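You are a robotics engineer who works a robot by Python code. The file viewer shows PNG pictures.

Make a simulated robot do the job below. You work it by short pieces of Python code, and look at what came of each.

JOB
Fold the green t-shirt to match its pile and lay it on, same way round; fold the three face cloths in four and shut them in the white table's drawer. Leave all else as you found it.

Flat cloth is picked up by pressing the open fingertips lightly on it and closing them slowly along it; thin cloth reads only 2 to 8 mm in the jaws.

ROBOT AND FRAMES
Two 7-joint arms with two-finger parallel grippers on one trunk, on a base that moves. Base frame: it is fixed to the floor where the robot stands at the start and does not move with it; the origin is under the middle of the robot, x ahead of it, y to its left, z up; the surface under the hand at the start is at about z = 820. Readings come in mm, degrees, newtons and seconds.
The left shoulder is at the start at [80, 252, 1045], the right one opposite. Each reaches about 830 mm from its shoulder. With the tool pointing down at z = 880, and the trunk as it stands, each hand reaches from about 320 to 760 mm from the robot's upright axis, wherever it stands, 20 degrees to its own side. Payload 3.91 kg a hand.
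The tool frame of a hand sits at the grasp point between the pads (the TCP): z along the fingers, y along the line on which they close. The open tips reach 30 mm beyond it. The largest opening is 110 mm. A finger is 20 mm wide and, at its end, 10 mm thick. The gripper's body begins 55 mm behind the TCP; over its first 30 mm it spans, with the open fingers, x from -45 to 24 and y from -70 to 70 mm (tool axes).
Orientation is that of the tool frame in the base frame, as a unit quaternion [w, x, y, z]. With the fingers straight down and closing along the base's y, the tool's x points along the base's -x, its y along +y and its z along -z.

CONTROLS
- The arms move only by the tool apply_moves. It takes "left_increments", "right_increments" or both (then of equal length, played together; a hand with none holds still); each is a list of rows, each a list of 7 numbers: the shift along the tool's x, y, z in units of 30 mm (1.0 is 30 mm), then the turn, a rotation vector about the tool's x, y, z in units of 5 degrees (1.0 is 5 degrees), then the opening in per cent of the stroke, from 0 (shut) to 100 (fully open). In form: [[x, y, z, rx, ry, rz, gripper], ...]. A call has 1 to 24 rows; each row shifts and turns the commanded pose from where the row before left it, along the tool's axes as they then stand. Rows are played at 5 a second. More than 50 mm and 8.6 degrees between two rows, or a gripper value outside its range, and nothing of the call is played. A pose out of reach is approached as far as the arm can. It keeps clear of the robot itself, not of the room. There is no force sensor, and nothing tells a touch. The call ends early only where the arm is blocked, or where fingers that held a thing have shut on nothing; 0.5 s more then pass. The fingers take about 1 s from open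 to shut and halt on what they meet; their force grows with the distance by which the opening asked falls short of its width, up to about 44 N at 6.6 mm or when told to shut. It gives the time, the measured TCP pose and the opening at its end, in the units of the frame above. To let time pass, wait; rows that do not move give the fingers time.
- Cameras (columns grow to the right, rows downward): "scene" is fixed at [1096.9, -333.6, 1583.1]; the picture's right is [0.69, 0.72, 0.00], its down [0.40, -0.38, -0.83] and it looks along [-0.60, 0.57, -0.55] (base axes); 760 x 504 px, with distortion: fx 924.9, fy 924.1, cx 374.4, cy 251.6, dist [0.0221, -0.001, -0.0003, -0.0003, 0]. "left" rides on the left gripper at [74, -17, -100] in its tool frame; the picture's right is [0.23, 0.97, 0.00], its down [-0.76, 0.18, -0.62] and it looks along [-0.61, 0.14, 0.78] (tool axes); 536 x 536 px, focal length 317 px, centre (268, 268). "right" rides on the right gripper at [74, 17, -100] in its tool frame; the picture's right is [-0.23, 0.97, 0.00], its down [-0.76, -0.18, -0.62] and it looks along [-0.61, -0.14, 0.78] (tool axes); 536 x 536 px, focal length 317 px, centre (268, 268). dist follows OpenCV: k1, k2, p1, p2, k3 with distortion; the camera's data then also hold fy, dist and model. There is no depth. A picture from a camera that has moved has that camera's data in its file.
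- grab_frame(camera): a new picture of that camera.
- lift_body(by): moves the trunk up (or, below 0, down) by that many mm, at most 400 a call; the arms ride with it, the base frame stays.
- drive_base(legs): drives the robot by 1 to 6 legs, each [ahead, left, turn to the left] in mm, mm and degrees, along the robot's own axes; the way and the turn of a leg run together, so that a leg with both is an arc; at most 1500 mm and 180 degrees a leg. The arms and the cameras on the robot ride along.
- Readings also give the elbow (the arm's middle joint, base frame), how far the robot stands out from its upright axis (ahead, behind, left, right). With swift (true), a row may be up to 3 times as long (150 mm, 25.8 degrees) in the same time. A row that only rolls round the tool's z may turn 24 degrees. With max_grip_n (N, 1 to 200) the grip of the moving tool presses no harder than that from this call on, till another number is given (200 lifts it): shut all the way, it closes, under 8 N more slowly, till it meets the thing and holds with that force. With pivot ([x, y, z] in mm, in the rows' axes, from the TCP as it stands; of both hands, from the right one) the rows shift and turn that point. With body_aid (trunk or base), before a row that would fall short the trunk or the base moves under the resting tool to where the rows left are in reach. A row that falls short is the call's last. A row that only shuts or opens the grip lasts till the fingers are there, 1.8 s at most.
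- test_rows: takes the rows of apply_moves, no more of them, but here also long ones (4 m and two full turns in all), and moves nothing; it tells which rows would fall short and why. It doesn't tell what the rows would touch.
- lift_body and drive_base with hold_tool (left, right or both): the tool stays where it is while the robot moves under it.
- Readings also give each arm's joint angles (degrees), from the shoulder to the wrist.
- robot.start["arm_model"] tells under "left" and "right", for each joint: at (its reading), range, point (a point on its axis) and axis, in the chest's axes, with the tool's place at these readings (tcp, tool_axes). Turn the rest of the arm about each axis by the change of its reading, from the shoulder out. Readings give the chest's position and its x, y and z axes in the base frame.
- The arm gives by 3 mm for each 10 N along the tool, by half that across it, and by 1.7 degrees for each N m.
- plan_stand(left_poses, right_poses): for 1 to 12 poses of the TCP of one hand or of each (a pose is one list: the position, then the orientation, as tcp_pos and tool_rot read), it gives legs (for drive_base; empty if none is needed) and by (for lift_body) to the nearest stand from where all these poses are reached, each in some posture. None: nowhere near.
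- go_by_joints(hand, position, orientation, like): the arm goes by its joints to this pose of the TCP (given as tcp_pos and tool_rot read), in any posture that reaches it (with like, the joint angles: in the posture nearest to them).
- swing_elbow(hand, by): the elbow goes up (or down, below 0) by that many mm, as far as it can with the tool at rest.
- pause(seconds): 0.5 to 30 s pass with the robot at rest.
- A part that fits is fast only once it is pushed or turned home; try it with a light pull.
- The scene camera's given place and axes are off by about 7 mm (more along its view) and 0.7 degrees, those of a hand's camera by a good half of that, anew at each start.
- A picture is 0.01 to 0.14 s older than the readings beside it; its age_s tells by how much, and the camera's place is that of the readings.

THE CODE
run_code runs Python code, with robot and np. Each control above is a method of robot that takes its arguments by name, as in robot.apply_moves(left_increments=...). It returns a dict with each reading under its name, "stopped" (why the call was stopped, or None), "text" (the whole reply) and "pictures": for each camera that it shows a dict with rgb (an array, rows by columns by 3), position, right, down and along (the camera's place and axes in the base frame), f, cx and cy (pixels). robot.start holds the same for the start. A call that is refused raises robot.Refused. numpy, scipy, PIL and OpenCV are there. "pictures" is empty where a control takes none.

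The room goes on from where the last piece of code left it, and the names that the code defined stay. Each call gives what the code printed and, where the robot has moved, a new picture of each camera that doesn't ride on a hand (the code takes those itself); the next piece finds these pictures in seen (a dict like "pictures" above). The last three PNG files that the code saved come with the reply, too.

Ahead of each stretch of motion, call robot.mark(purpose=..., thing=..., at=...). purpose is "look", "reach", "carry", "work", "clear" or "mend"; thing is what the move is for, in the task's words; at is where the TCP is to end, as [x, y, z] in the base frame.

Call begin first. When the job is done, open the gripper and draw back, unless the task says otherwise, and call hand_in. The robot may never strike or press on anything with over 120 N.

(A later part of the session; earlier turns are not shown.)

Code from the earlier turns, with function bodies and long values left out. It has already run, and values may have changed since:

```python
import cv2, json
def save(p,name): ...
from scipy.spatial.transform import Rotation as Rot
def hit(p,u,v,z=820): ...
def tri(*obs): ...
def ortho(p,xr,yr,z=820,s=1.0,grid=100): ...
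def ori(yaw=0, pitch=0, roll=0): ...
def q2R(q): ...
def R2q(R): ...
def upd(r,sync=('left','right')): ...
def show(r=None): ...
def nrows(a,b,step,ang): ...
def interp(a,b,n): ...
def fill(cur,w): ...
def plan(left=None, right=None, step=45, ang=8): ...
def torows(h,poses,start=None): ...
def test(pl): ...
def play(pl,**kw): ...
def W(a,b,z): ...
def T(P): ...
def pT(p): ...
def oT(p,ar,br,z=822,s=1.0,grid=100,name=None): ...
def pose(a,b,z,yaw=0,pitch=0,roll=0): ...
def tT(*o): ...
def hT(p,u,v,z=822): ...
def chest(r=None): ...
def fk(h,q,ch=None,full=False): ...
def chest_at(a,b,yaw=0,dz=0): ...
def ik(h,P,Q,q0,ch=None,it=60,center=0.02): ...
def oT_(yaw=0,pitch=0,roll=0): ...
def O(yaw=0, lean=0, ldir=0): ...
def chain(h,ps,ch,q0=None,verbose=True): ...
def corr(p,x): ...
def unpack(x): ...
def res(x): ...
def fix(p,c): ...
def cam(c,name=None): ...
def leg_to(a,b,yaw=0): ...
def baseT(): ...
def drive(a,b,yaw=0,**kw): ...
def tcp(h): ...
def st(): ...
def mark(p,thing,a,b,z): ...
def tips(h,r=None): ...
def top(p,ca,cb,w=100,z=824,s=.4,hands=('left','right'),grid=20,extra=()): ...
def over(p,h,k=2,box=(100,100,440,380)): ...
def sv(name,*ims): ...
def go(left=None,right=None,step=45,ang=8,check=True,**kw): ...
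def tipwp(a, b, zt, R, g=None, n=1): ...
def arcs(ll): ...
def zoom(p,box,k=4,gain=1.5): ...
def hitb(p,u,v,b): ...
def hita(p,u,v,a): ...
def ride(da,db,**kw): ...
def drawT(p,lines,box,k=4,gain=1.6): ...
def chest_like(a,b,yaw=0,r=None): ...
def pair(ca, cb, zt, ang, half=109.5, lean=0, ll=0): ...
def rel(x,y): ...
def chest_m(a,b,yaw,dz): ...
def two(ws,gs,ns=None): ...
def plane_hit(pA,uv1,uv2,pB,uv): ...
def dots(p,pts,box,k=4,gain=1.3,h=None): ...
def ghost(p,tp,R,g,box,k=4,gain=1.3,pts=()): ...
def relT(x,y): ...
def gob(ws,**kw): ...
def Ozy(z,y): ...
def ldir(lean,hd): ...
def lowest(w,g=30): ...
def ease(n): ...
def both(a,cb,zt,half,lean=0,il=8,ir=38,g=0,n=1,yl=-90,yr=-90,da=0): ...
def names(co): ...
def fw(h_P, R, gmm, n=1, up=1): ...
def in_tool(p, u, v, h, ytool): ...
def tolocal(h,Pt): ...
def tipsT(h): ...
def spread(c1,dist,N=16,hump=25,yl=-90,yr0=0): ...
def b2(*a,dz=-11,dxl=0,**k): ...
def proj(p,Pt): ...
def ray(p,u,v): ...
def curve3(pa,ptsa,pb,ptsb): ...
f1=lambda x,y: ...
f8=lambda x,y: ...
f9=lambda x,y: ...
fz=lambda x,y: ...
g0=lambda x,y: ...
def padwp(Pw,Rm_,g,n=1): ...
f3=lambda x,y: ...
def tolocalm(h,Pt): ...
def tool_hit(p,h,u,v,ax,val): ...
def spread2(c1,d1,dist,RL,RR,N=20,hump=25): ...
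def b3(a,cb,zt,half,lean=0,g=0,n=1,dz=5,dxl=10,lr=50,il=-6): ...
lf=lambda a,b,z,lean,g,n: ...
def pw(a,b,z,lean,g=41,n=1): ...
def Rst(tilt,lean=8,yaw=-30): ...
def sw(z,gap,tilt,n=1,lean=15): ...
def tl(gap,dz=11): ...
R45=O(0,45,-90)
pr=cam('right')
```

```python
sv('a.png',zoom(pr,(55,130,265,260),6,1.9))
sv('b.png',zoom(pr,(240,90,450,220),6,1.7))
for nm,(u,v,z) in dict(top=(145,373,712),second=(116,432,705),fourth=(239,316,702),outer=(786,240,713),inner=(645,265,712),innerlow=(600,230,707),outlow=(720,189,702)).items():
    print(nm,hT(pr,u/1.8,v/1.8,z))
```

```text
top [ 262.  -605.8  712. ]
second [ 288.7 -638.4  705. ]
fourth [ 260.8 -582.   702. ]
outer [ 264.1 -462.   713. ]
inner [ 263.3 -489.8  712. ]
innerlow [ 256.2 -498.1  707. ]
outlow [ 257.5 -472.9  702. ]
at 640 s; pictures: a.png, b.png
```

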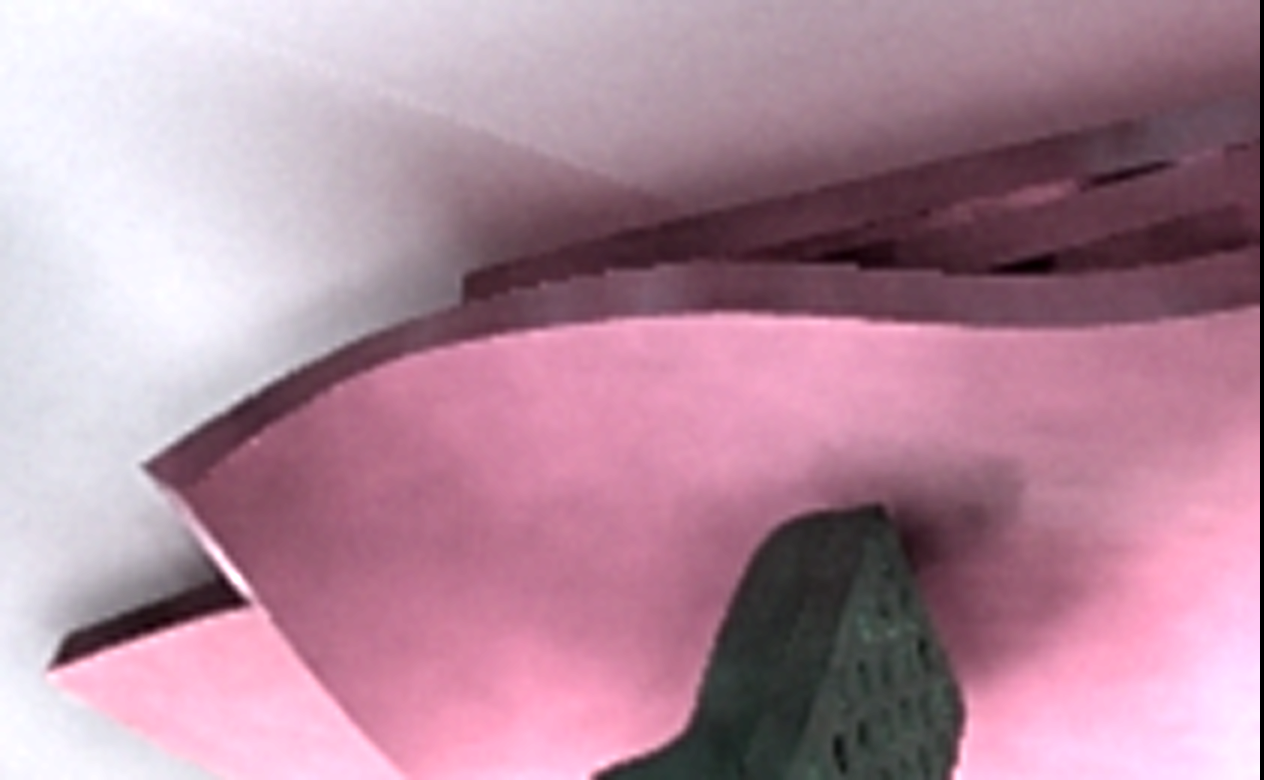

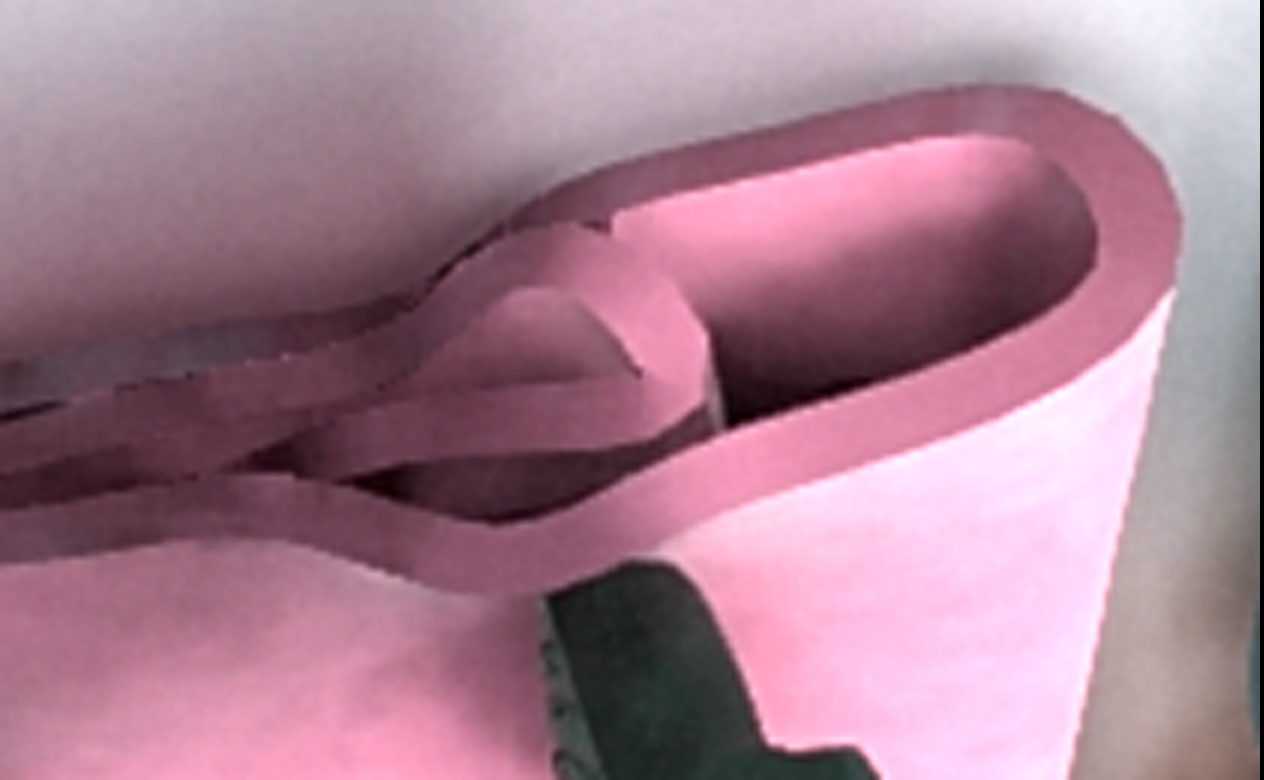

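```python
print('3rd edge',hT(pr,265,158,707),hT(pr,210,170,707),' 4th edge',hT(pr,265,149,703),hT(pr,135,177,703))
def Rk(tilt=0,lean=-20,yaw=-45):
    # lean about the closing axis (minus: fingers toward tool -x); tilt>0: the -y finger higher
    R=O(yaw,0,0)@Rot.from_rotvec([0,np.radians(lean),0]).as_matrix()
    if tilt==0: return R
    for s in (1,-1):
        R2=R@Rot.from_rotvec([s*np.radians(abs(tilt)),0,0]).as_matrix()
        if R2[2,1]*tilt<0: return R2
def show(w):
    P,R=w[0],w[1]; g=w[2]*1.1
    print('TCP',T(P).round(),'-y',T(P+30*R[:,2]-g/2*R[:,1]).round(1),'+y',T(P+30*R[:,2]+g/2*R[:,1]).round(1),'body',[tuple(T(P+R@np.array([x,y,-55])).round()) for x in(24,-45) for y in(-70,70)],'cam',T(P+R@np.array([74,17,-100])).round())
w0=fw((282,-577,728),Rk(2),48,3,up=1); show(w0)
w1=fw((312,-612,720),Rk(2),4,3,up=1); show(w1)
path=[pw(288,-533,735,23,50,n=2),w0]
test(plan(right=path+[w1]))
mark('mend','pink face cloth',*T(w0[0]))
go(right=path)
st()
pr=cam('right')
sv('a.png',cv2.resize(np.clip(pr['rgb']*1.2,0,255).astype(np.uint8),None,fx=1.8,fy=1.8,interpolation=cv2.INTER_CUBIC))
sv('b.png',top(pr,290,-570,w=95,z=716,s=.22,hands=('right',)))
```

```text
3rd edge [ 263.  -525.3  707. ] [ 262.7 -548.2  707. ]  4th edge [ 262.2 -524.8  703. ] [ 261. -581.  703.]
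TCP [ 258. -586.  757.] -y [ 247.7 -610.5  729.6] +y [ 282. -577.  728.] body [(np.float64(180.0), np.float64(-604.0), np.float64(803.0)), (np.float64(281.0), np.float64(-506.0), np.float64(798.0)), (np.float64(226.0), np.float64(-650.0), np.float64(826.0)), (np.float64(326.0), np.float64(-552.0), np.float64(822.0))] cam [ 200. -498.  825.]
TCP [ 304. -605.  748.] -y [ 309.1 -614.8  720.1] +y [ 312. -612.  720.] body [(np.float64(226.0), np.float64(-624.0), np.float64(794.0)), (np.float64(326.0), np.float64(-526.0), np.float64(789.0)), (np.float64(272.0), np.float64(-670.0), np.float64(818.0)), (np.float64(372.0), np.float64(-572.0), np.float64(813.0))] cam [ 245. -518.  816.]
every row is in reach
right err [ 0.5 -0.5  0. ] ang 0.3 grip 47.7
left [ 224.8 -195.8  959.4] grip 66.0 J [145.0, 52.0, -101.0, 97.0, 110.0, -89.0, 46.0] elb [ -11.   29. 1117.]
right [ 258.7 -586.4  757. ] grip 47.7 J [116.0, 20.0, -97.0, 88.0, -114.0, 90.0, -65.0] elb [  80. -806.  992.]
base (array([-314.3, -462.5]), -1.4) t 642.2 trunk [-301.0, 214.0]
at 642 s; pictures: scene, a.png, b.png
```

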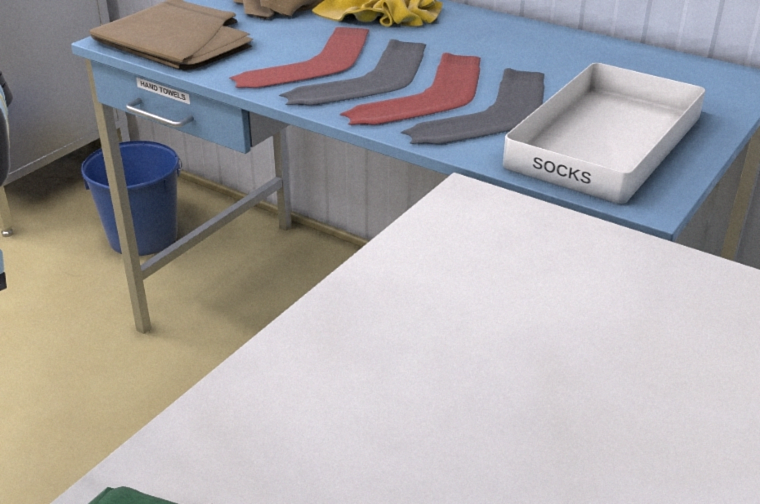

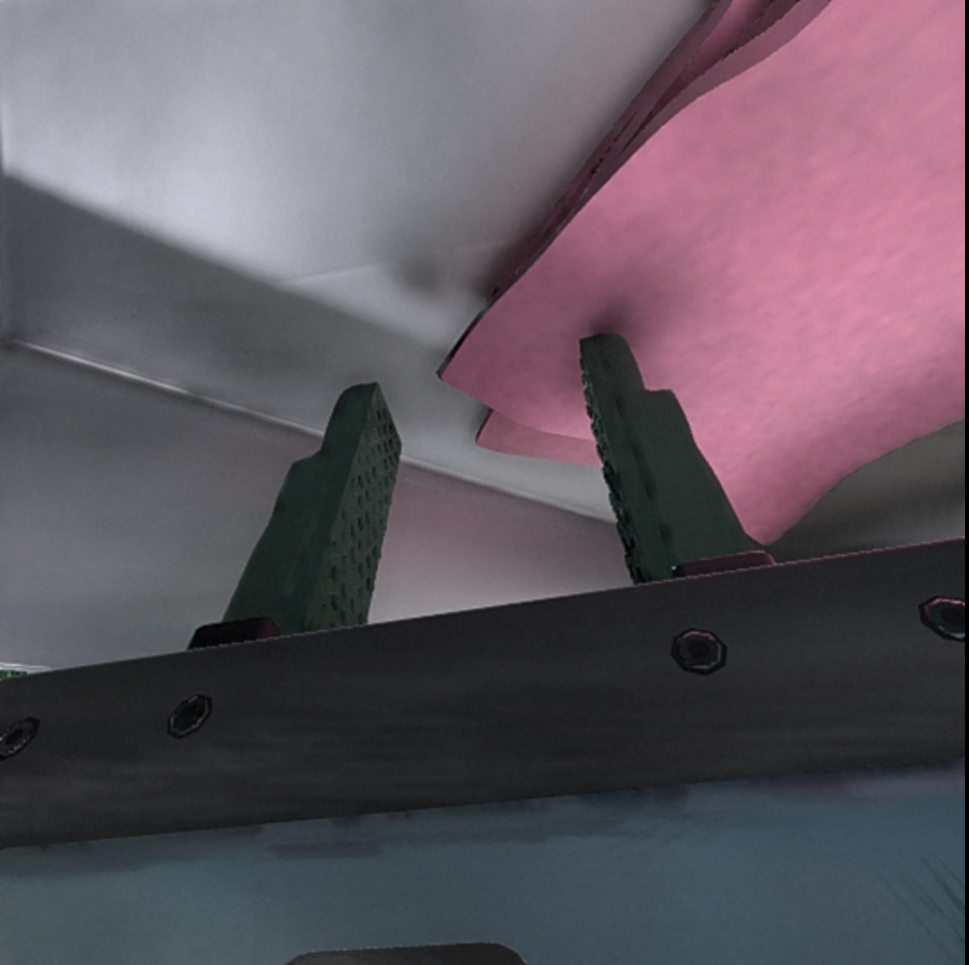

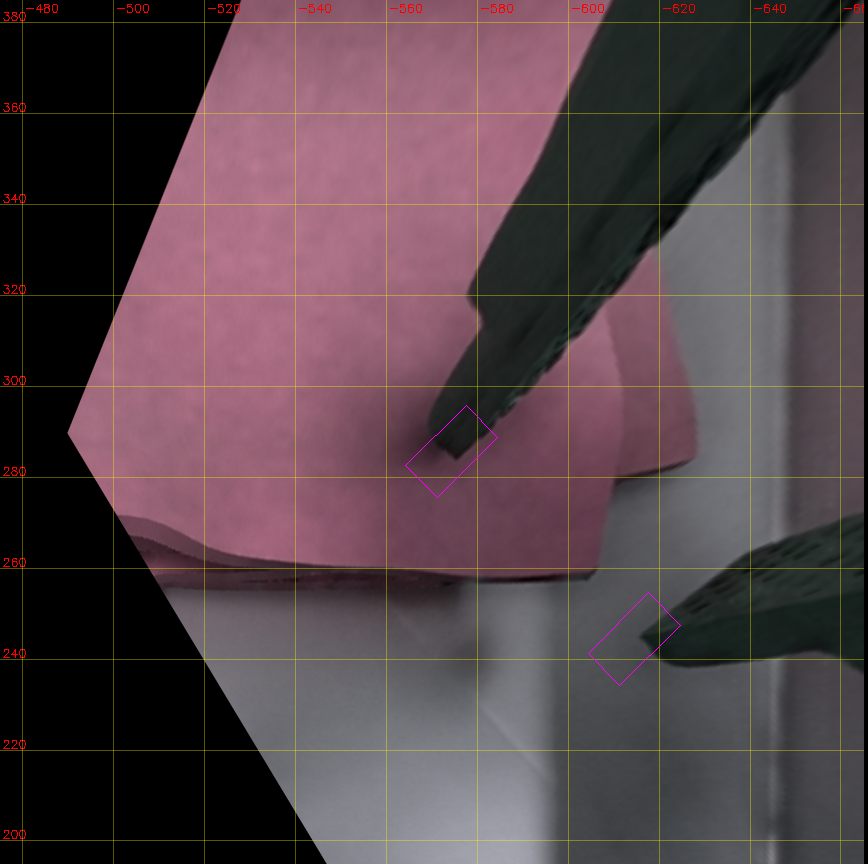

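```python
Bp=(283,-578)
def pk(z,gap,tilt,n): return fw((Bp[0],Bp[1],z),Rk(tilt),gap,n,up=1)
go(right=[pk(714,48,-3,3),pk(714,34,-3,2),pk(714,22,-3,3)])
st()
pr=cam('right')
sv('a.png',cv2.resize(np.clip(pr['rgb']*1.2,0,255).astype(np.uint8),None,fx=1.8,fy=1.8,interpolation=cv2.INTER_CUBIC))
```

```text
right err [ 0.5 -0.3  1. ] ang 0.2 grip 20.7
left [ 224.6 -195.9  959.5] grip 66.0 J [145.0, 52.0, -101.0, 97.0, 110.0, -89.0, 46.0] elb [ -11.   29. 1117.]
right [ 267.4 -580.2  742.6] grip 20.7 J [114.0, 20.0, -97.0, 88.0, -118.0, 85.0, -64.0] elb [  77. -810.  983.]
base (array([-314.3, -462.5]), -1.4) t 644.2 trunk [-301.0, 214.0]
at 644 s; pictures: scene, a.png
```

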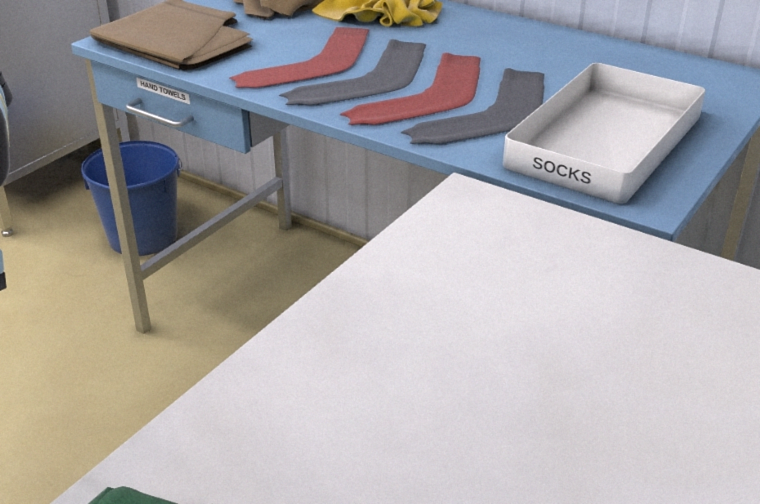

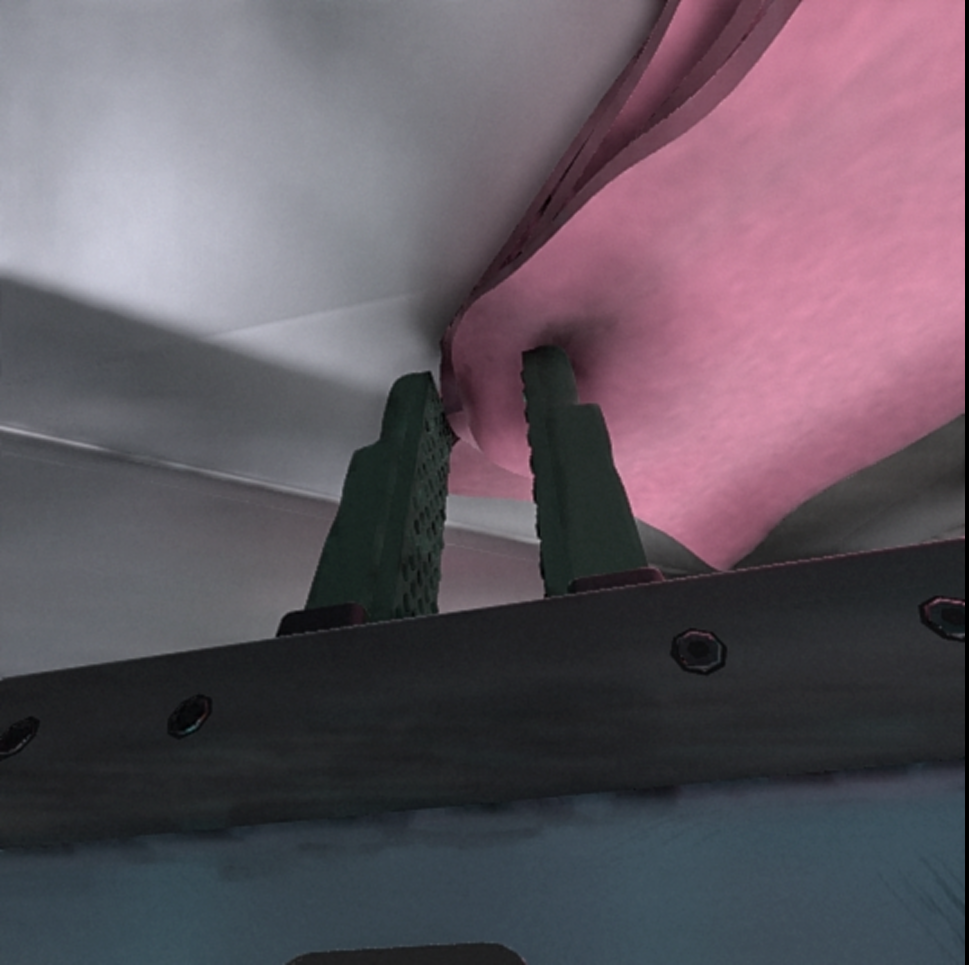

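```python
sv('a.png',zoom(pr,(205,150,335,290),7,1.7))
```

```text
at 644 s; pictures: a.png
```

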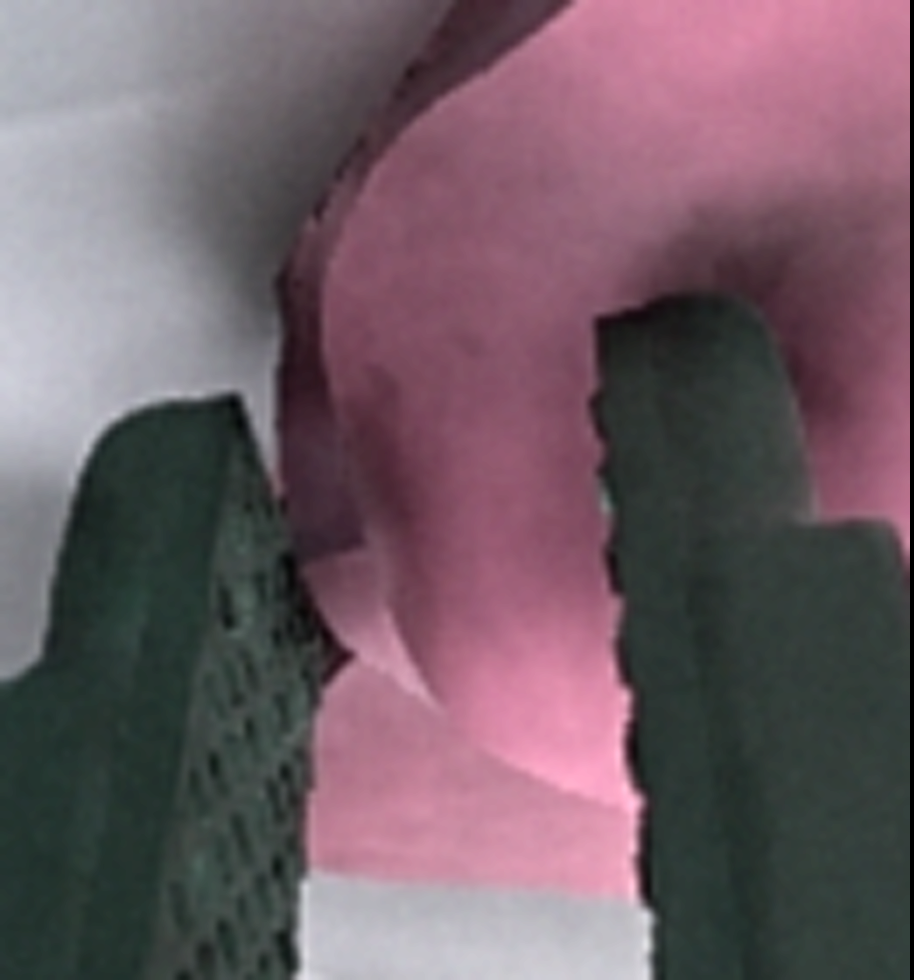

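```python
wa=fw((298,-596,733),Rk(0,-28,-39),0,3,up=1); wb=fw((311,-611,724),Rk(0,-34,-33),0,3,up=1); show(wa); show(wb)
show(fw((311,-611,722),Rk(0,-34,-33),36,3,up=1))
go(right=[pk(715,14,-2,2),pk(718,0,0,2),pk(718,0,0,2)])
st()
pr=cam('right')
sv('a.png',cv2.resize(np.clip(pr['rgb']*1.2,0,255).astype(np.uint8),None,fx=1.8,fy=1.8,interpolation=cv2.INTER_CUBIC))
```

```text
TCP [ 287. -587.  759.] -y [ 298. -596.  733.] +y [ 298. -596.  733.] body [(np.float64(206.0), np.float64(-612.0), np.float64(797.0)), (np.float64(295.0), np.float64(-503.0), np.float64(797.0)), (np.float64(254.0), np.float64(-650.0), np.float64(829.0)), (np.float64(342.0), np.float64(-541.0), np.float64(829.0))] cam [ 210. -503.  813.]
TCP [ 297. -602.  749.] -y [ 311. -611.  724.] +y [ 311. -611.  724.] body [(np.float64(216.0), np.float64(-633.0), np.float64(781.0)), (np.float64(293.0), np.float64(-516.0), np.float64(781.0)), (np.float64(264.0), np.float64(-664.0), np.float64(820.0)), (np.float64(341.0), np.float64(-547.0), np.float64(820.0))] cam [ 208. -524.  790.]
TCP [ 287. -617.  747.] -y [ 291.4 -641.2  722. ] +y [ 311. -611.  722.] body [(np.float64(207.0), np.float64(-648.0), np.float64(779.0)), (np.float64(283.0), np.float64(-531.0), np.float64(779.0)), (np.float64(254.0), np.float64(-679.0), np.float64(818.0)), (np.float64(331.0), np.float64(-562.0), np.float64(818.0))] cam [ 198. -539.  788.]
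right err [ 0.1 -0.6  0.7] ang 0.3 grip 2.7
left [ 224.8 -196.   959.5] grip 66.0 J [145.0, 52.0, -101.0, 97.0, 110.0, -89.0, 46.0] elb [ -11.   29. 1117.]
right [ 275.7 -571.4  746.9] grip 2.7 J [115.0, 17.0, -97.0, 83.0, -116.0, 87.0, -66.0] elb [  83. -791.  985.]
base (array([-314.3, -462.5]), -1.4) t 645.5 trunk [-301.0, 214.0]
at 646 s; pictures: scene, a.png
```

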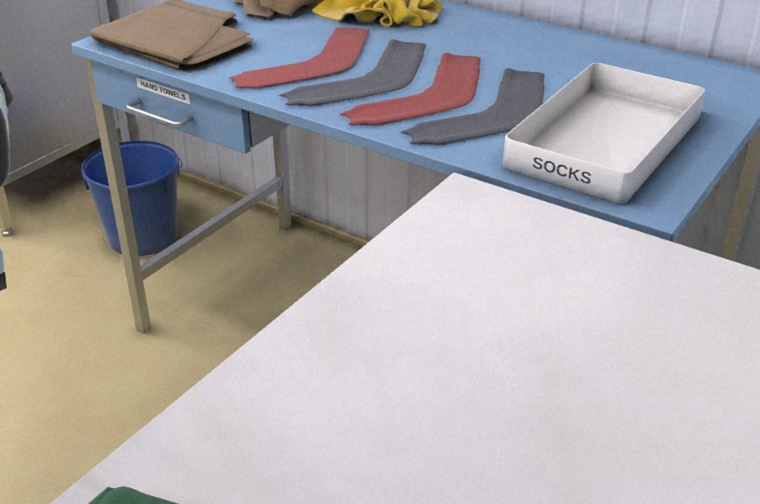

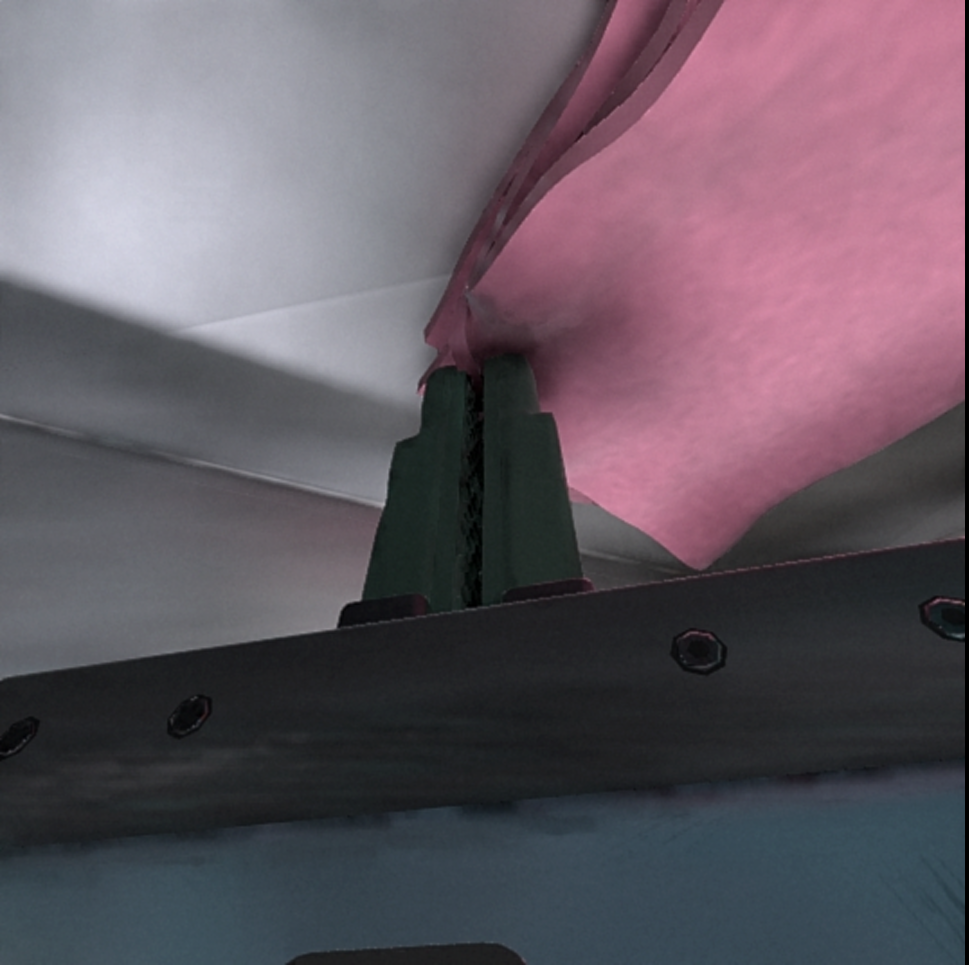

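```python
go(right=[fw((287,-579,738),Rk(0,-23,-44),0,2,up=1),fw((299,-594,743),Rk(0,-29,-39),0,3,up=1),fw((310,-608,735),Rk(0,-33,-34),0,3,up=1)])
st()
pr=cam('right')
sv('a.png',cv2.resize(np.clip(pr['rgb']*1.2,0,255).astype(np.uint8),None,fx=1.8,fy=1.8,interpolation=cv2.INTER_CUBIC))
sv('b.png',top(pr,290,-570,w=95,z=706,s=.22,hands=('right',)))
```

```text
right err [ 0.3 -0.8  0.5] ang 0.3 grip 2.7
left [ 224.8 -196.   959.5] grip 66.0 J [145.0, 52.0, -101.0, 97.0, 110.0, -89.0, 46.0] elb [ -11.   29. 1117.]
right [ 296.6 -599.7  760.7] grip 2.7 J [118.0, 20.0, -103.0, 90.0, -127.0, 85.0, -70.0] elb [  80. -810. 1002.]
base (array([-314.3, -462.5]), -1.4) t 647.5 trunk [-301.0, 214.0]
at 648 s; pictures: scene, a.png, b.png
```

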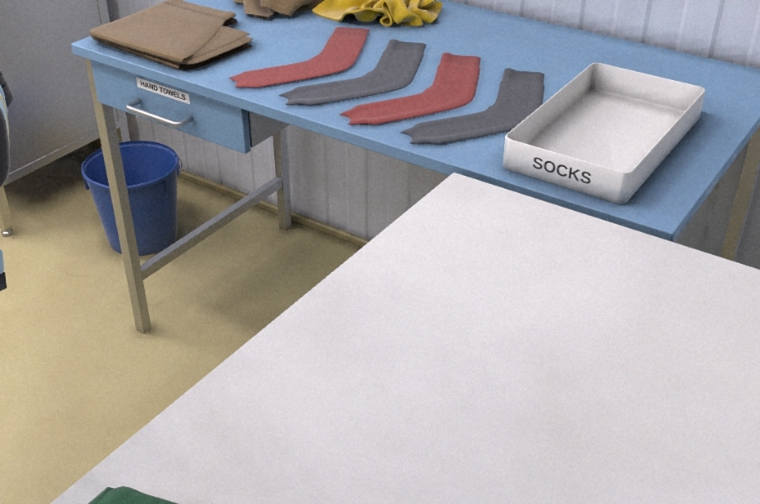

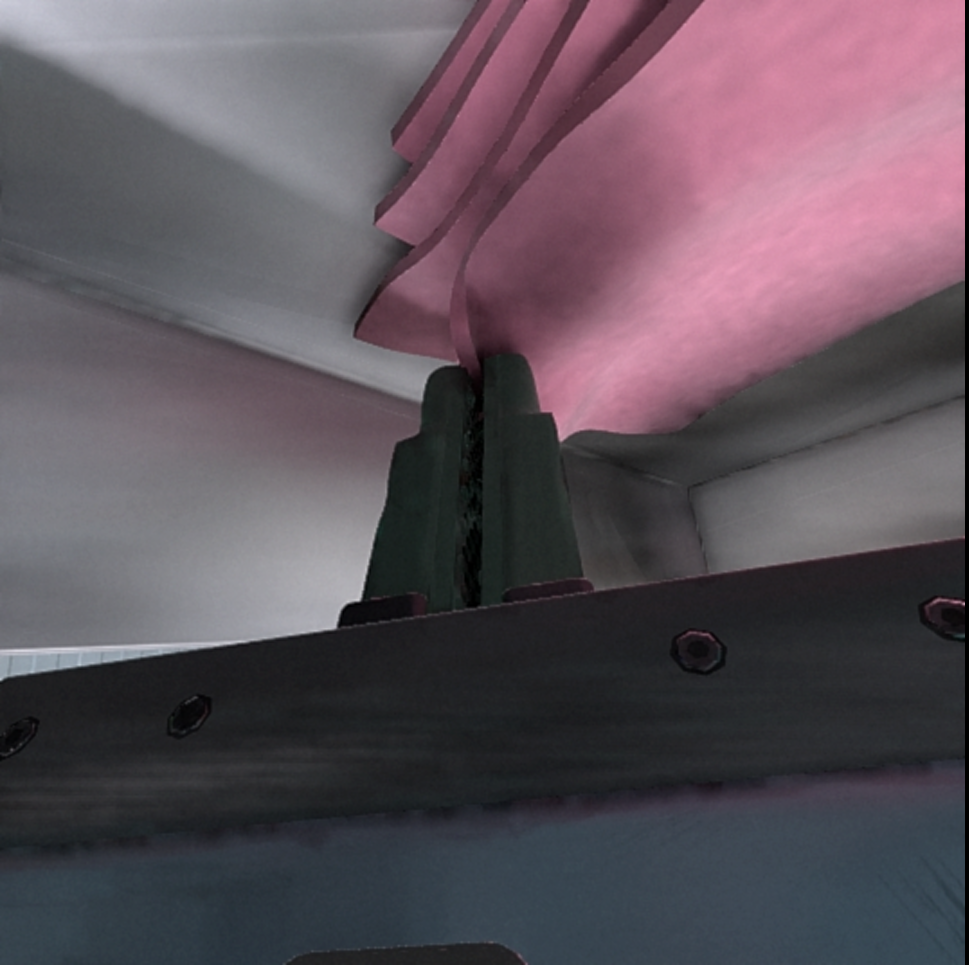

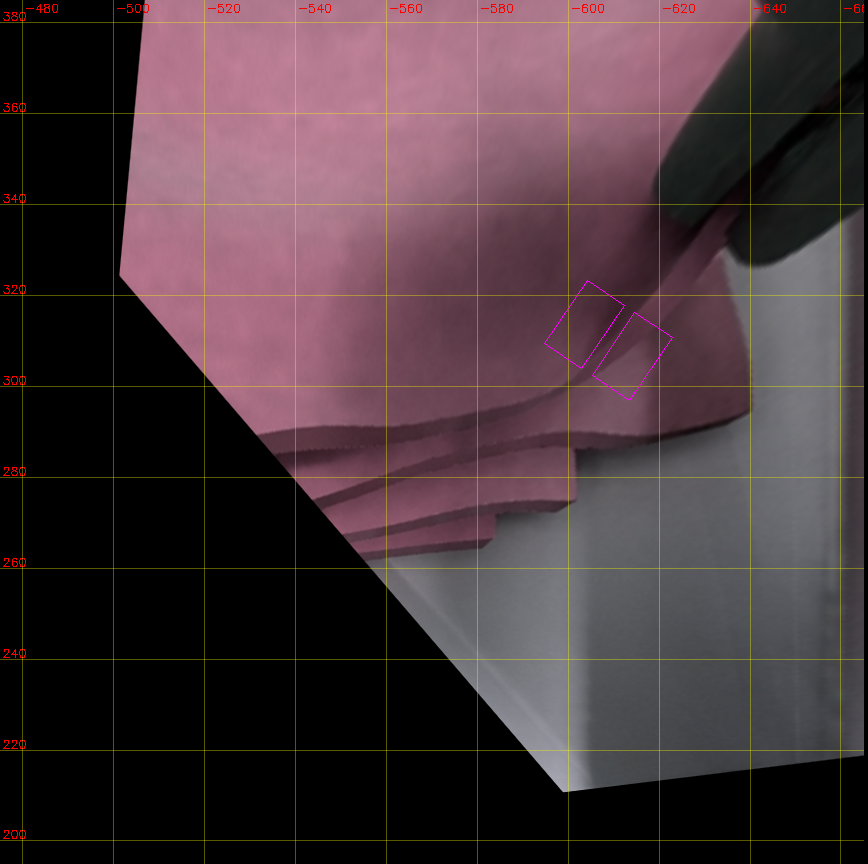

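```python
go(right=[fw((313,-611,722),Rk(0,-33,-34),0,2,up=1),fw((313,-611,723),Rk(0,-33,-34),30,3,up=1),fw((306,-598,742),Rk(0,-30,-30),40,2,up=1),tipwp(272,-545,752,O(-9,14,0),62,2)])
st()
pr=cam('right')
sv('a.png',cv2.resize(np.clip(pr['rgb']*1.2,0,255).astype(np.uint8),None,fx=1.8,fy=1.8,interpolation=cv2.INTER_CUBIC))
sv('b.png',top(pr,310,-555,w=115,z=709,s=.25,hands=('right',)))
```

```text
right err [0.4 0.6 0.9] ang 0.1 grip 67.8
left [ 224.8 -195.8  959.4] grip 66.0 J [145.0, 52.0, -101.0, 97.0, 110.0, -89.0, 46.0] elb [ -11.   29. 1117.]
right [ 265.3 -544.5  782. ] grip 67.8 J [119.0, 21.0, -96.0, 90.0, -108.0, 77.0, -100.0] elb [  79. -816. 1011.]
base (array([-314.2, -462.4]), -1.4) t 650.1 trunk [-301.0, 214.0]
at 650 s; pictures: scene, a.png, b.png
```

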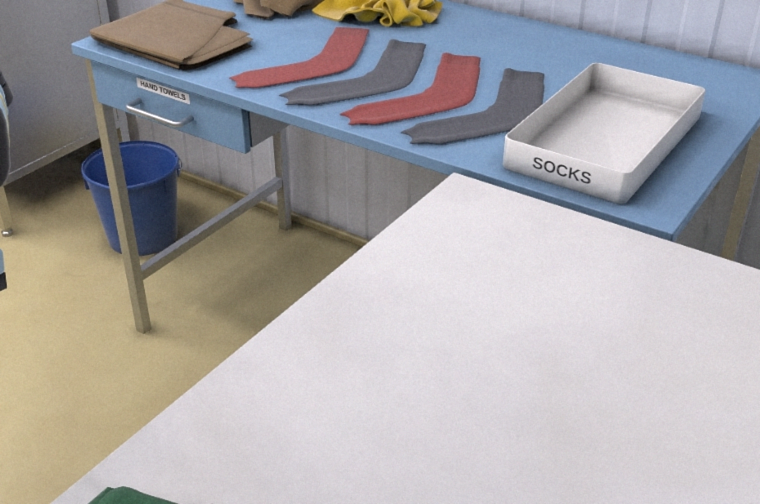

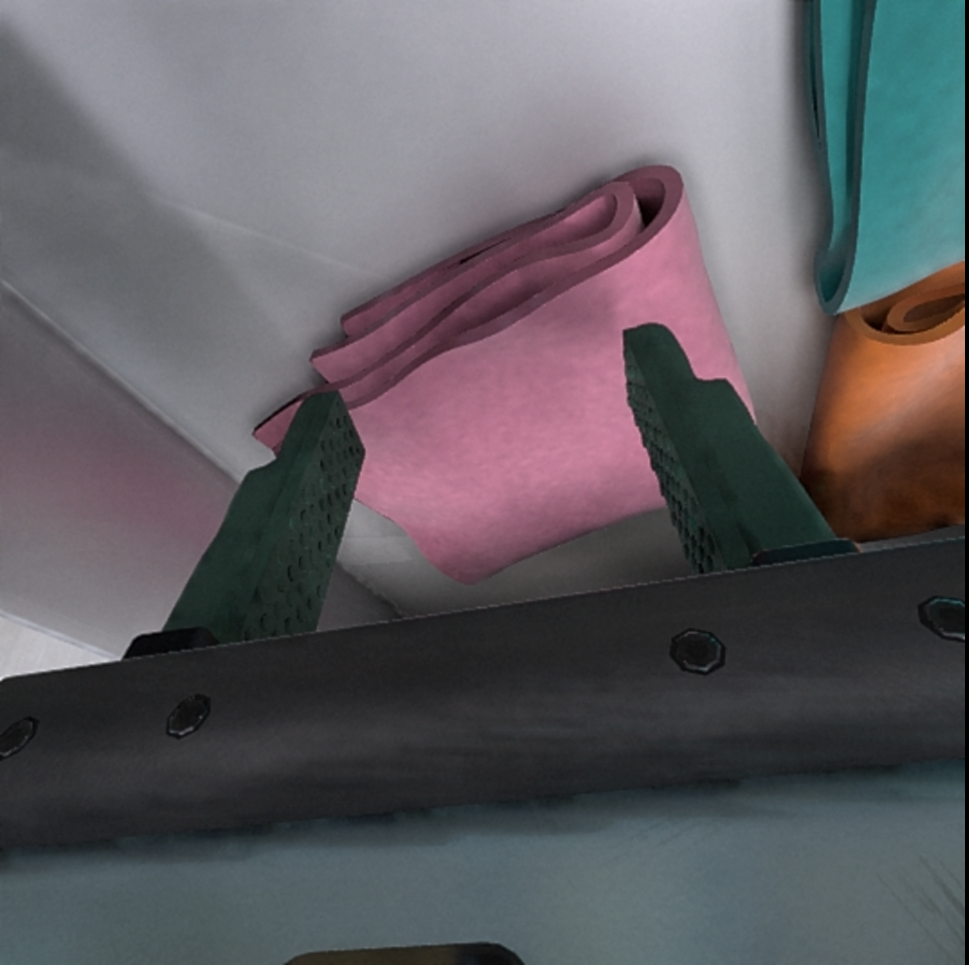

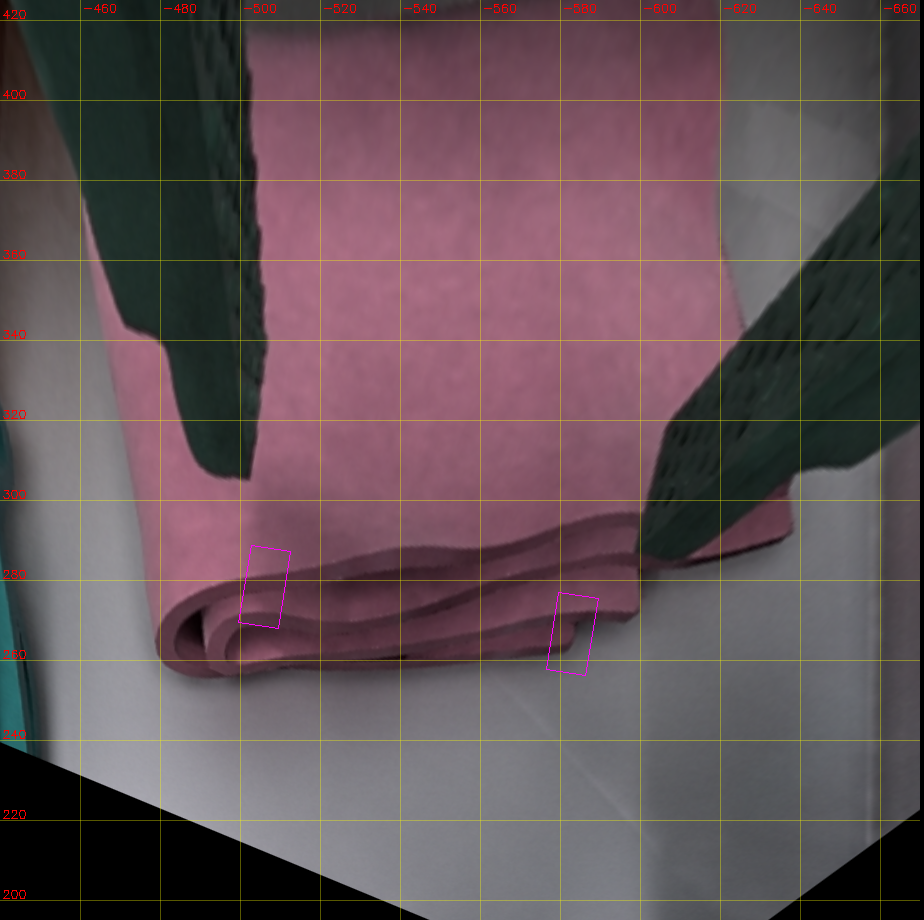

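```python
Bi=np.array([270.,-581.])
def s2(z,gap,dz,n=1): return fw((Bi[0],Bi[1],z),Rst(tl(gap,dz),3,-11),gap,n,up=-1)
show(s2(705.5,68,13.5)); show(s2(705.5,108,13.5))
go(right=[s2(722,68,13.5,2),s2(705.5,68,13.5,3)])
st()
pr=cam('right')
sv('a.png',cv2.resize(np.clip(pr['rgb']*1.2,0,255).astype(np.uint8),None,fx=1.8,fy=1.8,interpolation=cv2.INTER_CUBIC))
sv('b.png',top(pr,310,-555,w=115,z=709,s=.25,hands=('right',)))
```

```text
TCP [ 277. -554.  742.] -y [ 270.  -581.   705.5] +y [ 283.4 -515.7  719. ] body [(np.float64(240.0), np.float64(-628.0), np.float64(783.0)), (np.float64(268.0), np.float64(-494.0), np.float64(811.0)), (np.float64(308.0), np.float64(-642.0), np.float64(779.0)), (np.float64(336.0), np.float64(-507.0), np.float64(807.0))] cam [ 209. -545.  847.]
TCP [ 281. -532.  742.] -y [ 270.  -581.   705.5] +y [ 291.1 -476.   719. ] body [(np.float64(246.0), np.float64(-603.0), np.float64(789.0)), (np.float64(273.0), np.float64(-467.0), np.float64(806.0)), (np.float64(313.0), np.float64(-616.0), np.float64(785.0)), (np.float64(341.0), np.float64(-480.0), np.float64(803.0))] cam [ 215. -515.  847.]
right err [ 0.4 -0.2  1.8] ang 0.3 grip 67.8
left [ 224.7 -195.8  959.5] grip 66.0 J [145.0, 52.0, -101.0, 97.0, 110.0, -89.0, 46.0] elb [ -11.   29. 1117.]
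right [ 277.4 -554.7  743.4] grip 67.8 J [112.0, 22.0, -90.0, 75.0, -92.0, 74.0, -117.0] elb [  72. -818.  973.]
base (array([-314.3, -462.5]), -1.4) t 651.6 trunk [-301.0, 214.0]
at 652 s; pictures: scene, a.png, b.png
```

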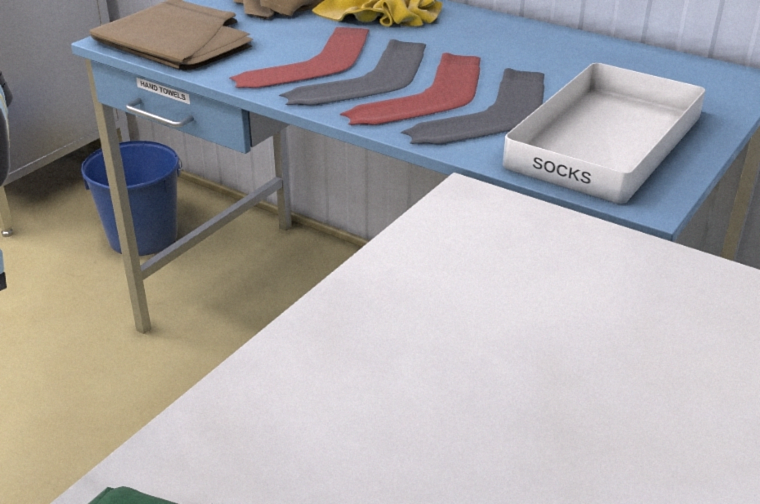

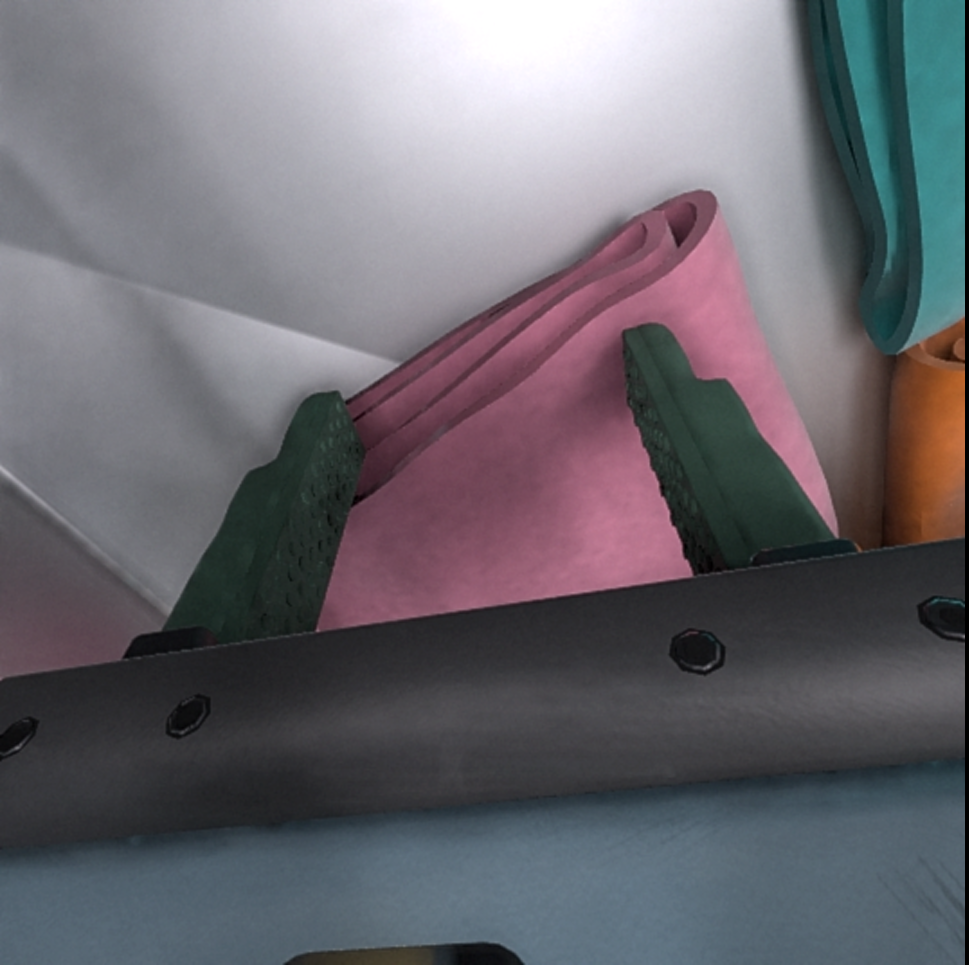

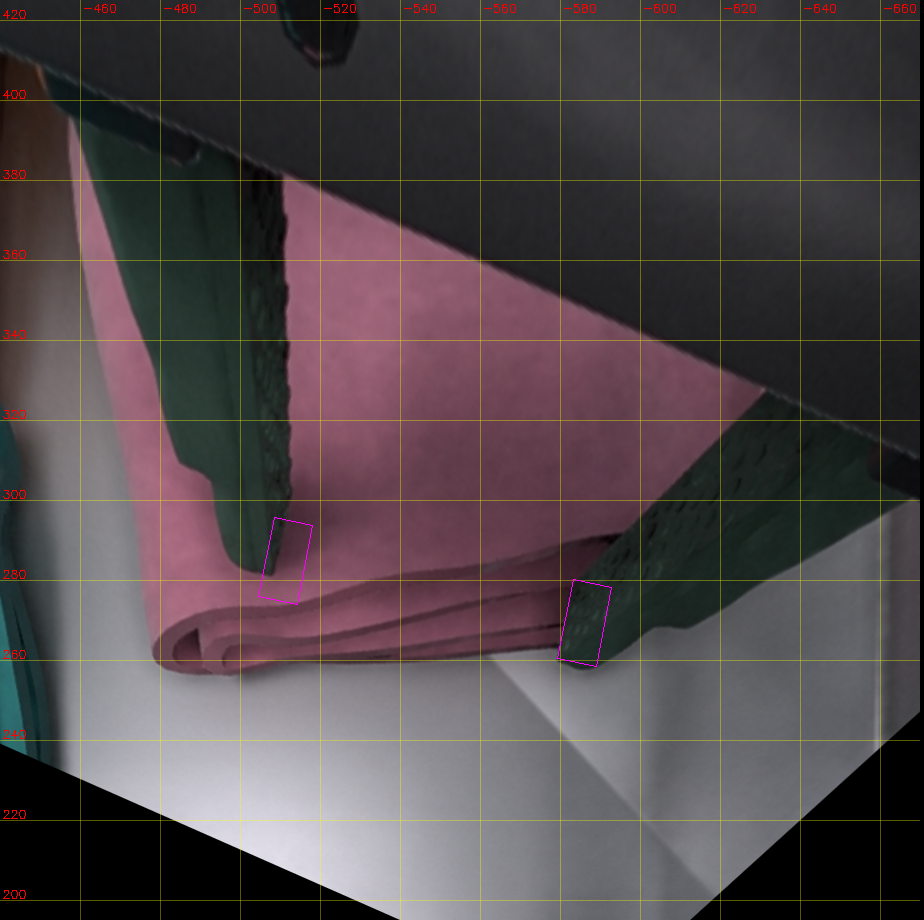

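```python
w_a=s2(713,68,13.5,1)
Bi=np.array([264.5,-581.])
def s2(z,gap,dz,n=1): return fw((Bi[0],Bi[1],z),Rst(tl(gap,dz),3,-12),gap,n,up=-1)
go(right=[w_a,s2(712,68,13.5,1),s2(704.5,68,13.5,2),s2(704.5,68,13.5,1),s2(704.5,88,13.5,4),s2(704.5,108,13.5,4)])
st()
pr=cam('right')
sv('a.png',cv2.resize(np.clip(pr['rgb']*1.2,0,255).astype(np.uint8),None,fx=1.8,fy=1.8,interpolation=cv2.INTER_CUBIC))
sv('b.png',top(pr,310,-545,w=115,z=709,s=.25,hands=('right',)))
```

```text
right err [ 0.4 -1.1  0.5] ang 0.2 grip 108.3
left [ 224.7 -195.9  959.5] grip 66.0 J [145.0, 52.0, -101.0, 97.0, 110.0, -89.0, 46.0] elb [ -11.   29. 1117.]
right [ 276.9 -533.8  741.5] grip 108.3 J [113.0, 16.0, -92.0, 72.0, -93.0, 77.0, -114.0] elb [  81. -789.  976.]
base (array([-314.3, -462.5]), -1.4) t 654.5 trunk [-301.0, 214.0]
at 655 s; pictures: scene, a.png, b.png
```

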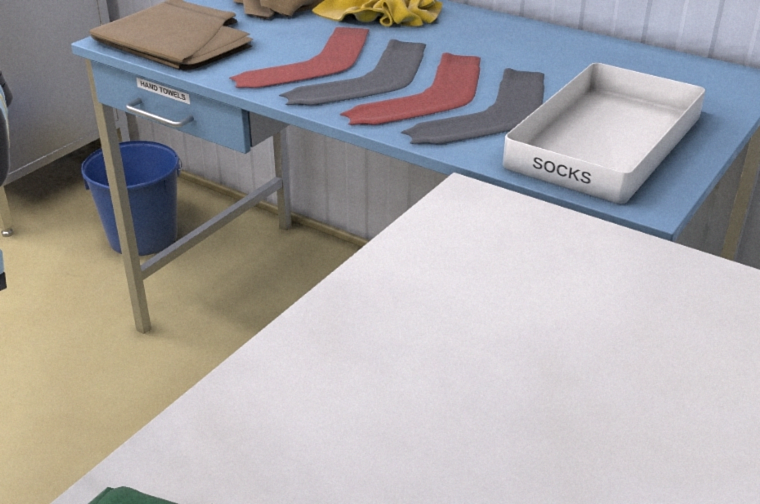

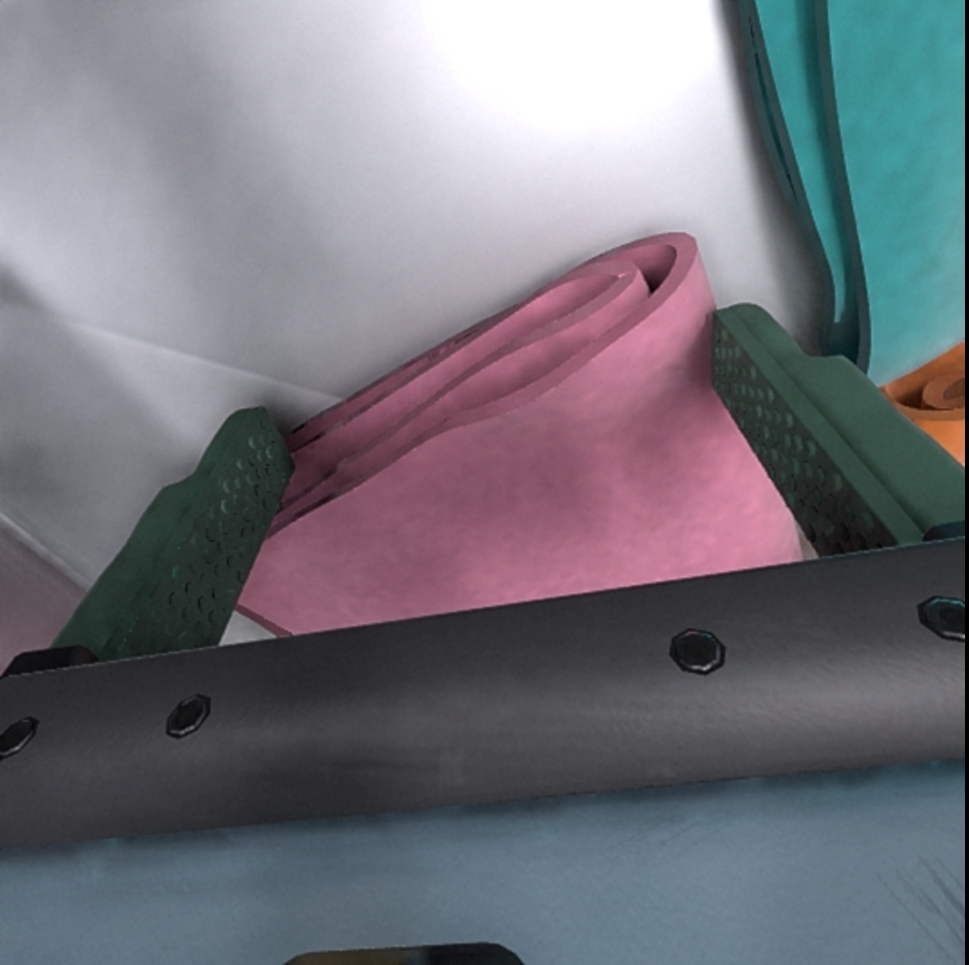

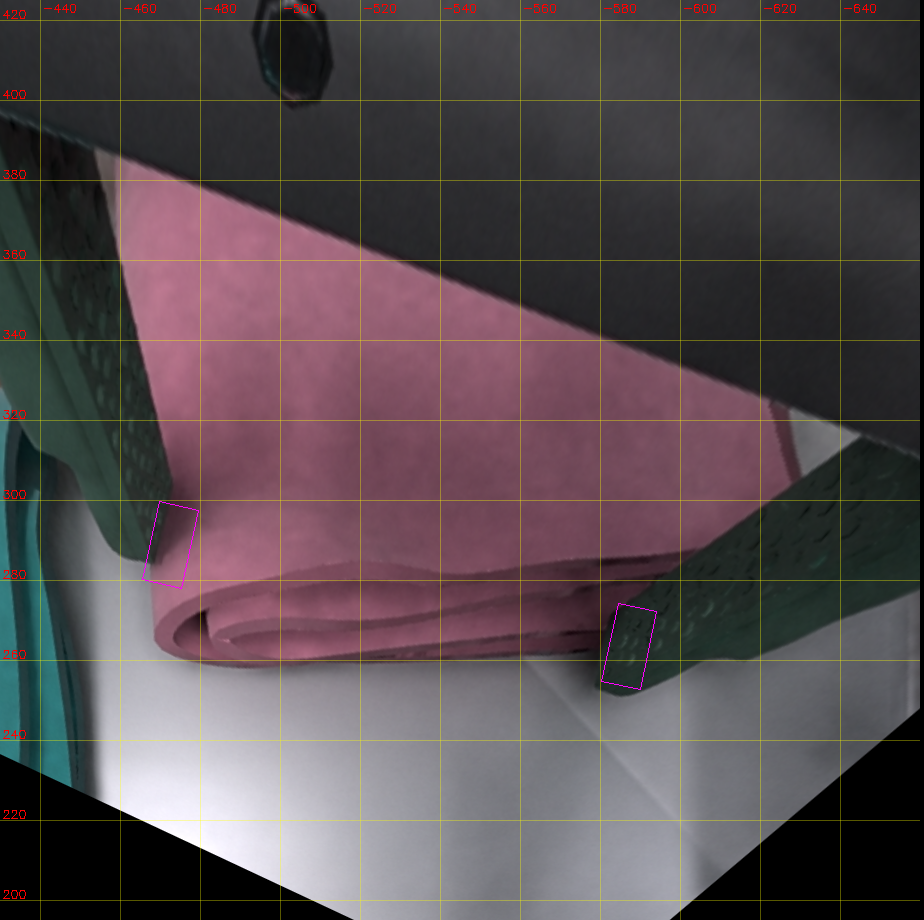

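```python
go(right=[s2(720,108,17,2),s2(722,58,11,3)])
st()
pr=cam('right')
sv('a.png',cv2.resize(np.clip(pr['rgb']*1.2,0,255).astype(np.uint8),None,fx=1.8,fy=1.8,interpolation=cv2.INTER_CUBIC))
sv('b.png',top(pr,310,-555,w=115,z=709,s=.25,hands=('right',)))
```

```text
right err [ 0.5 -0.6  0.6] ang 0.3 grip 58.2
left [ 224.8 -195.9  959.5] grip 66.0 J [145.0, 52.0, -101.0, 97.0, 110.0, -89.0, 46.0] elb [ -11.   29. 1117.]
right [ 271.4 -559.8  757.5] grip 58.2 J [113.0, 23.0, -90.0, 78.0, -92.0, 76.0, -115.0] elb [  71. -826.  979.]
base (array([-314.3, -462.5]), -1.4) t 655.9 trunk [-301.0, 214.0]
at 656 s; pictures: scene, a.png, b.png
```

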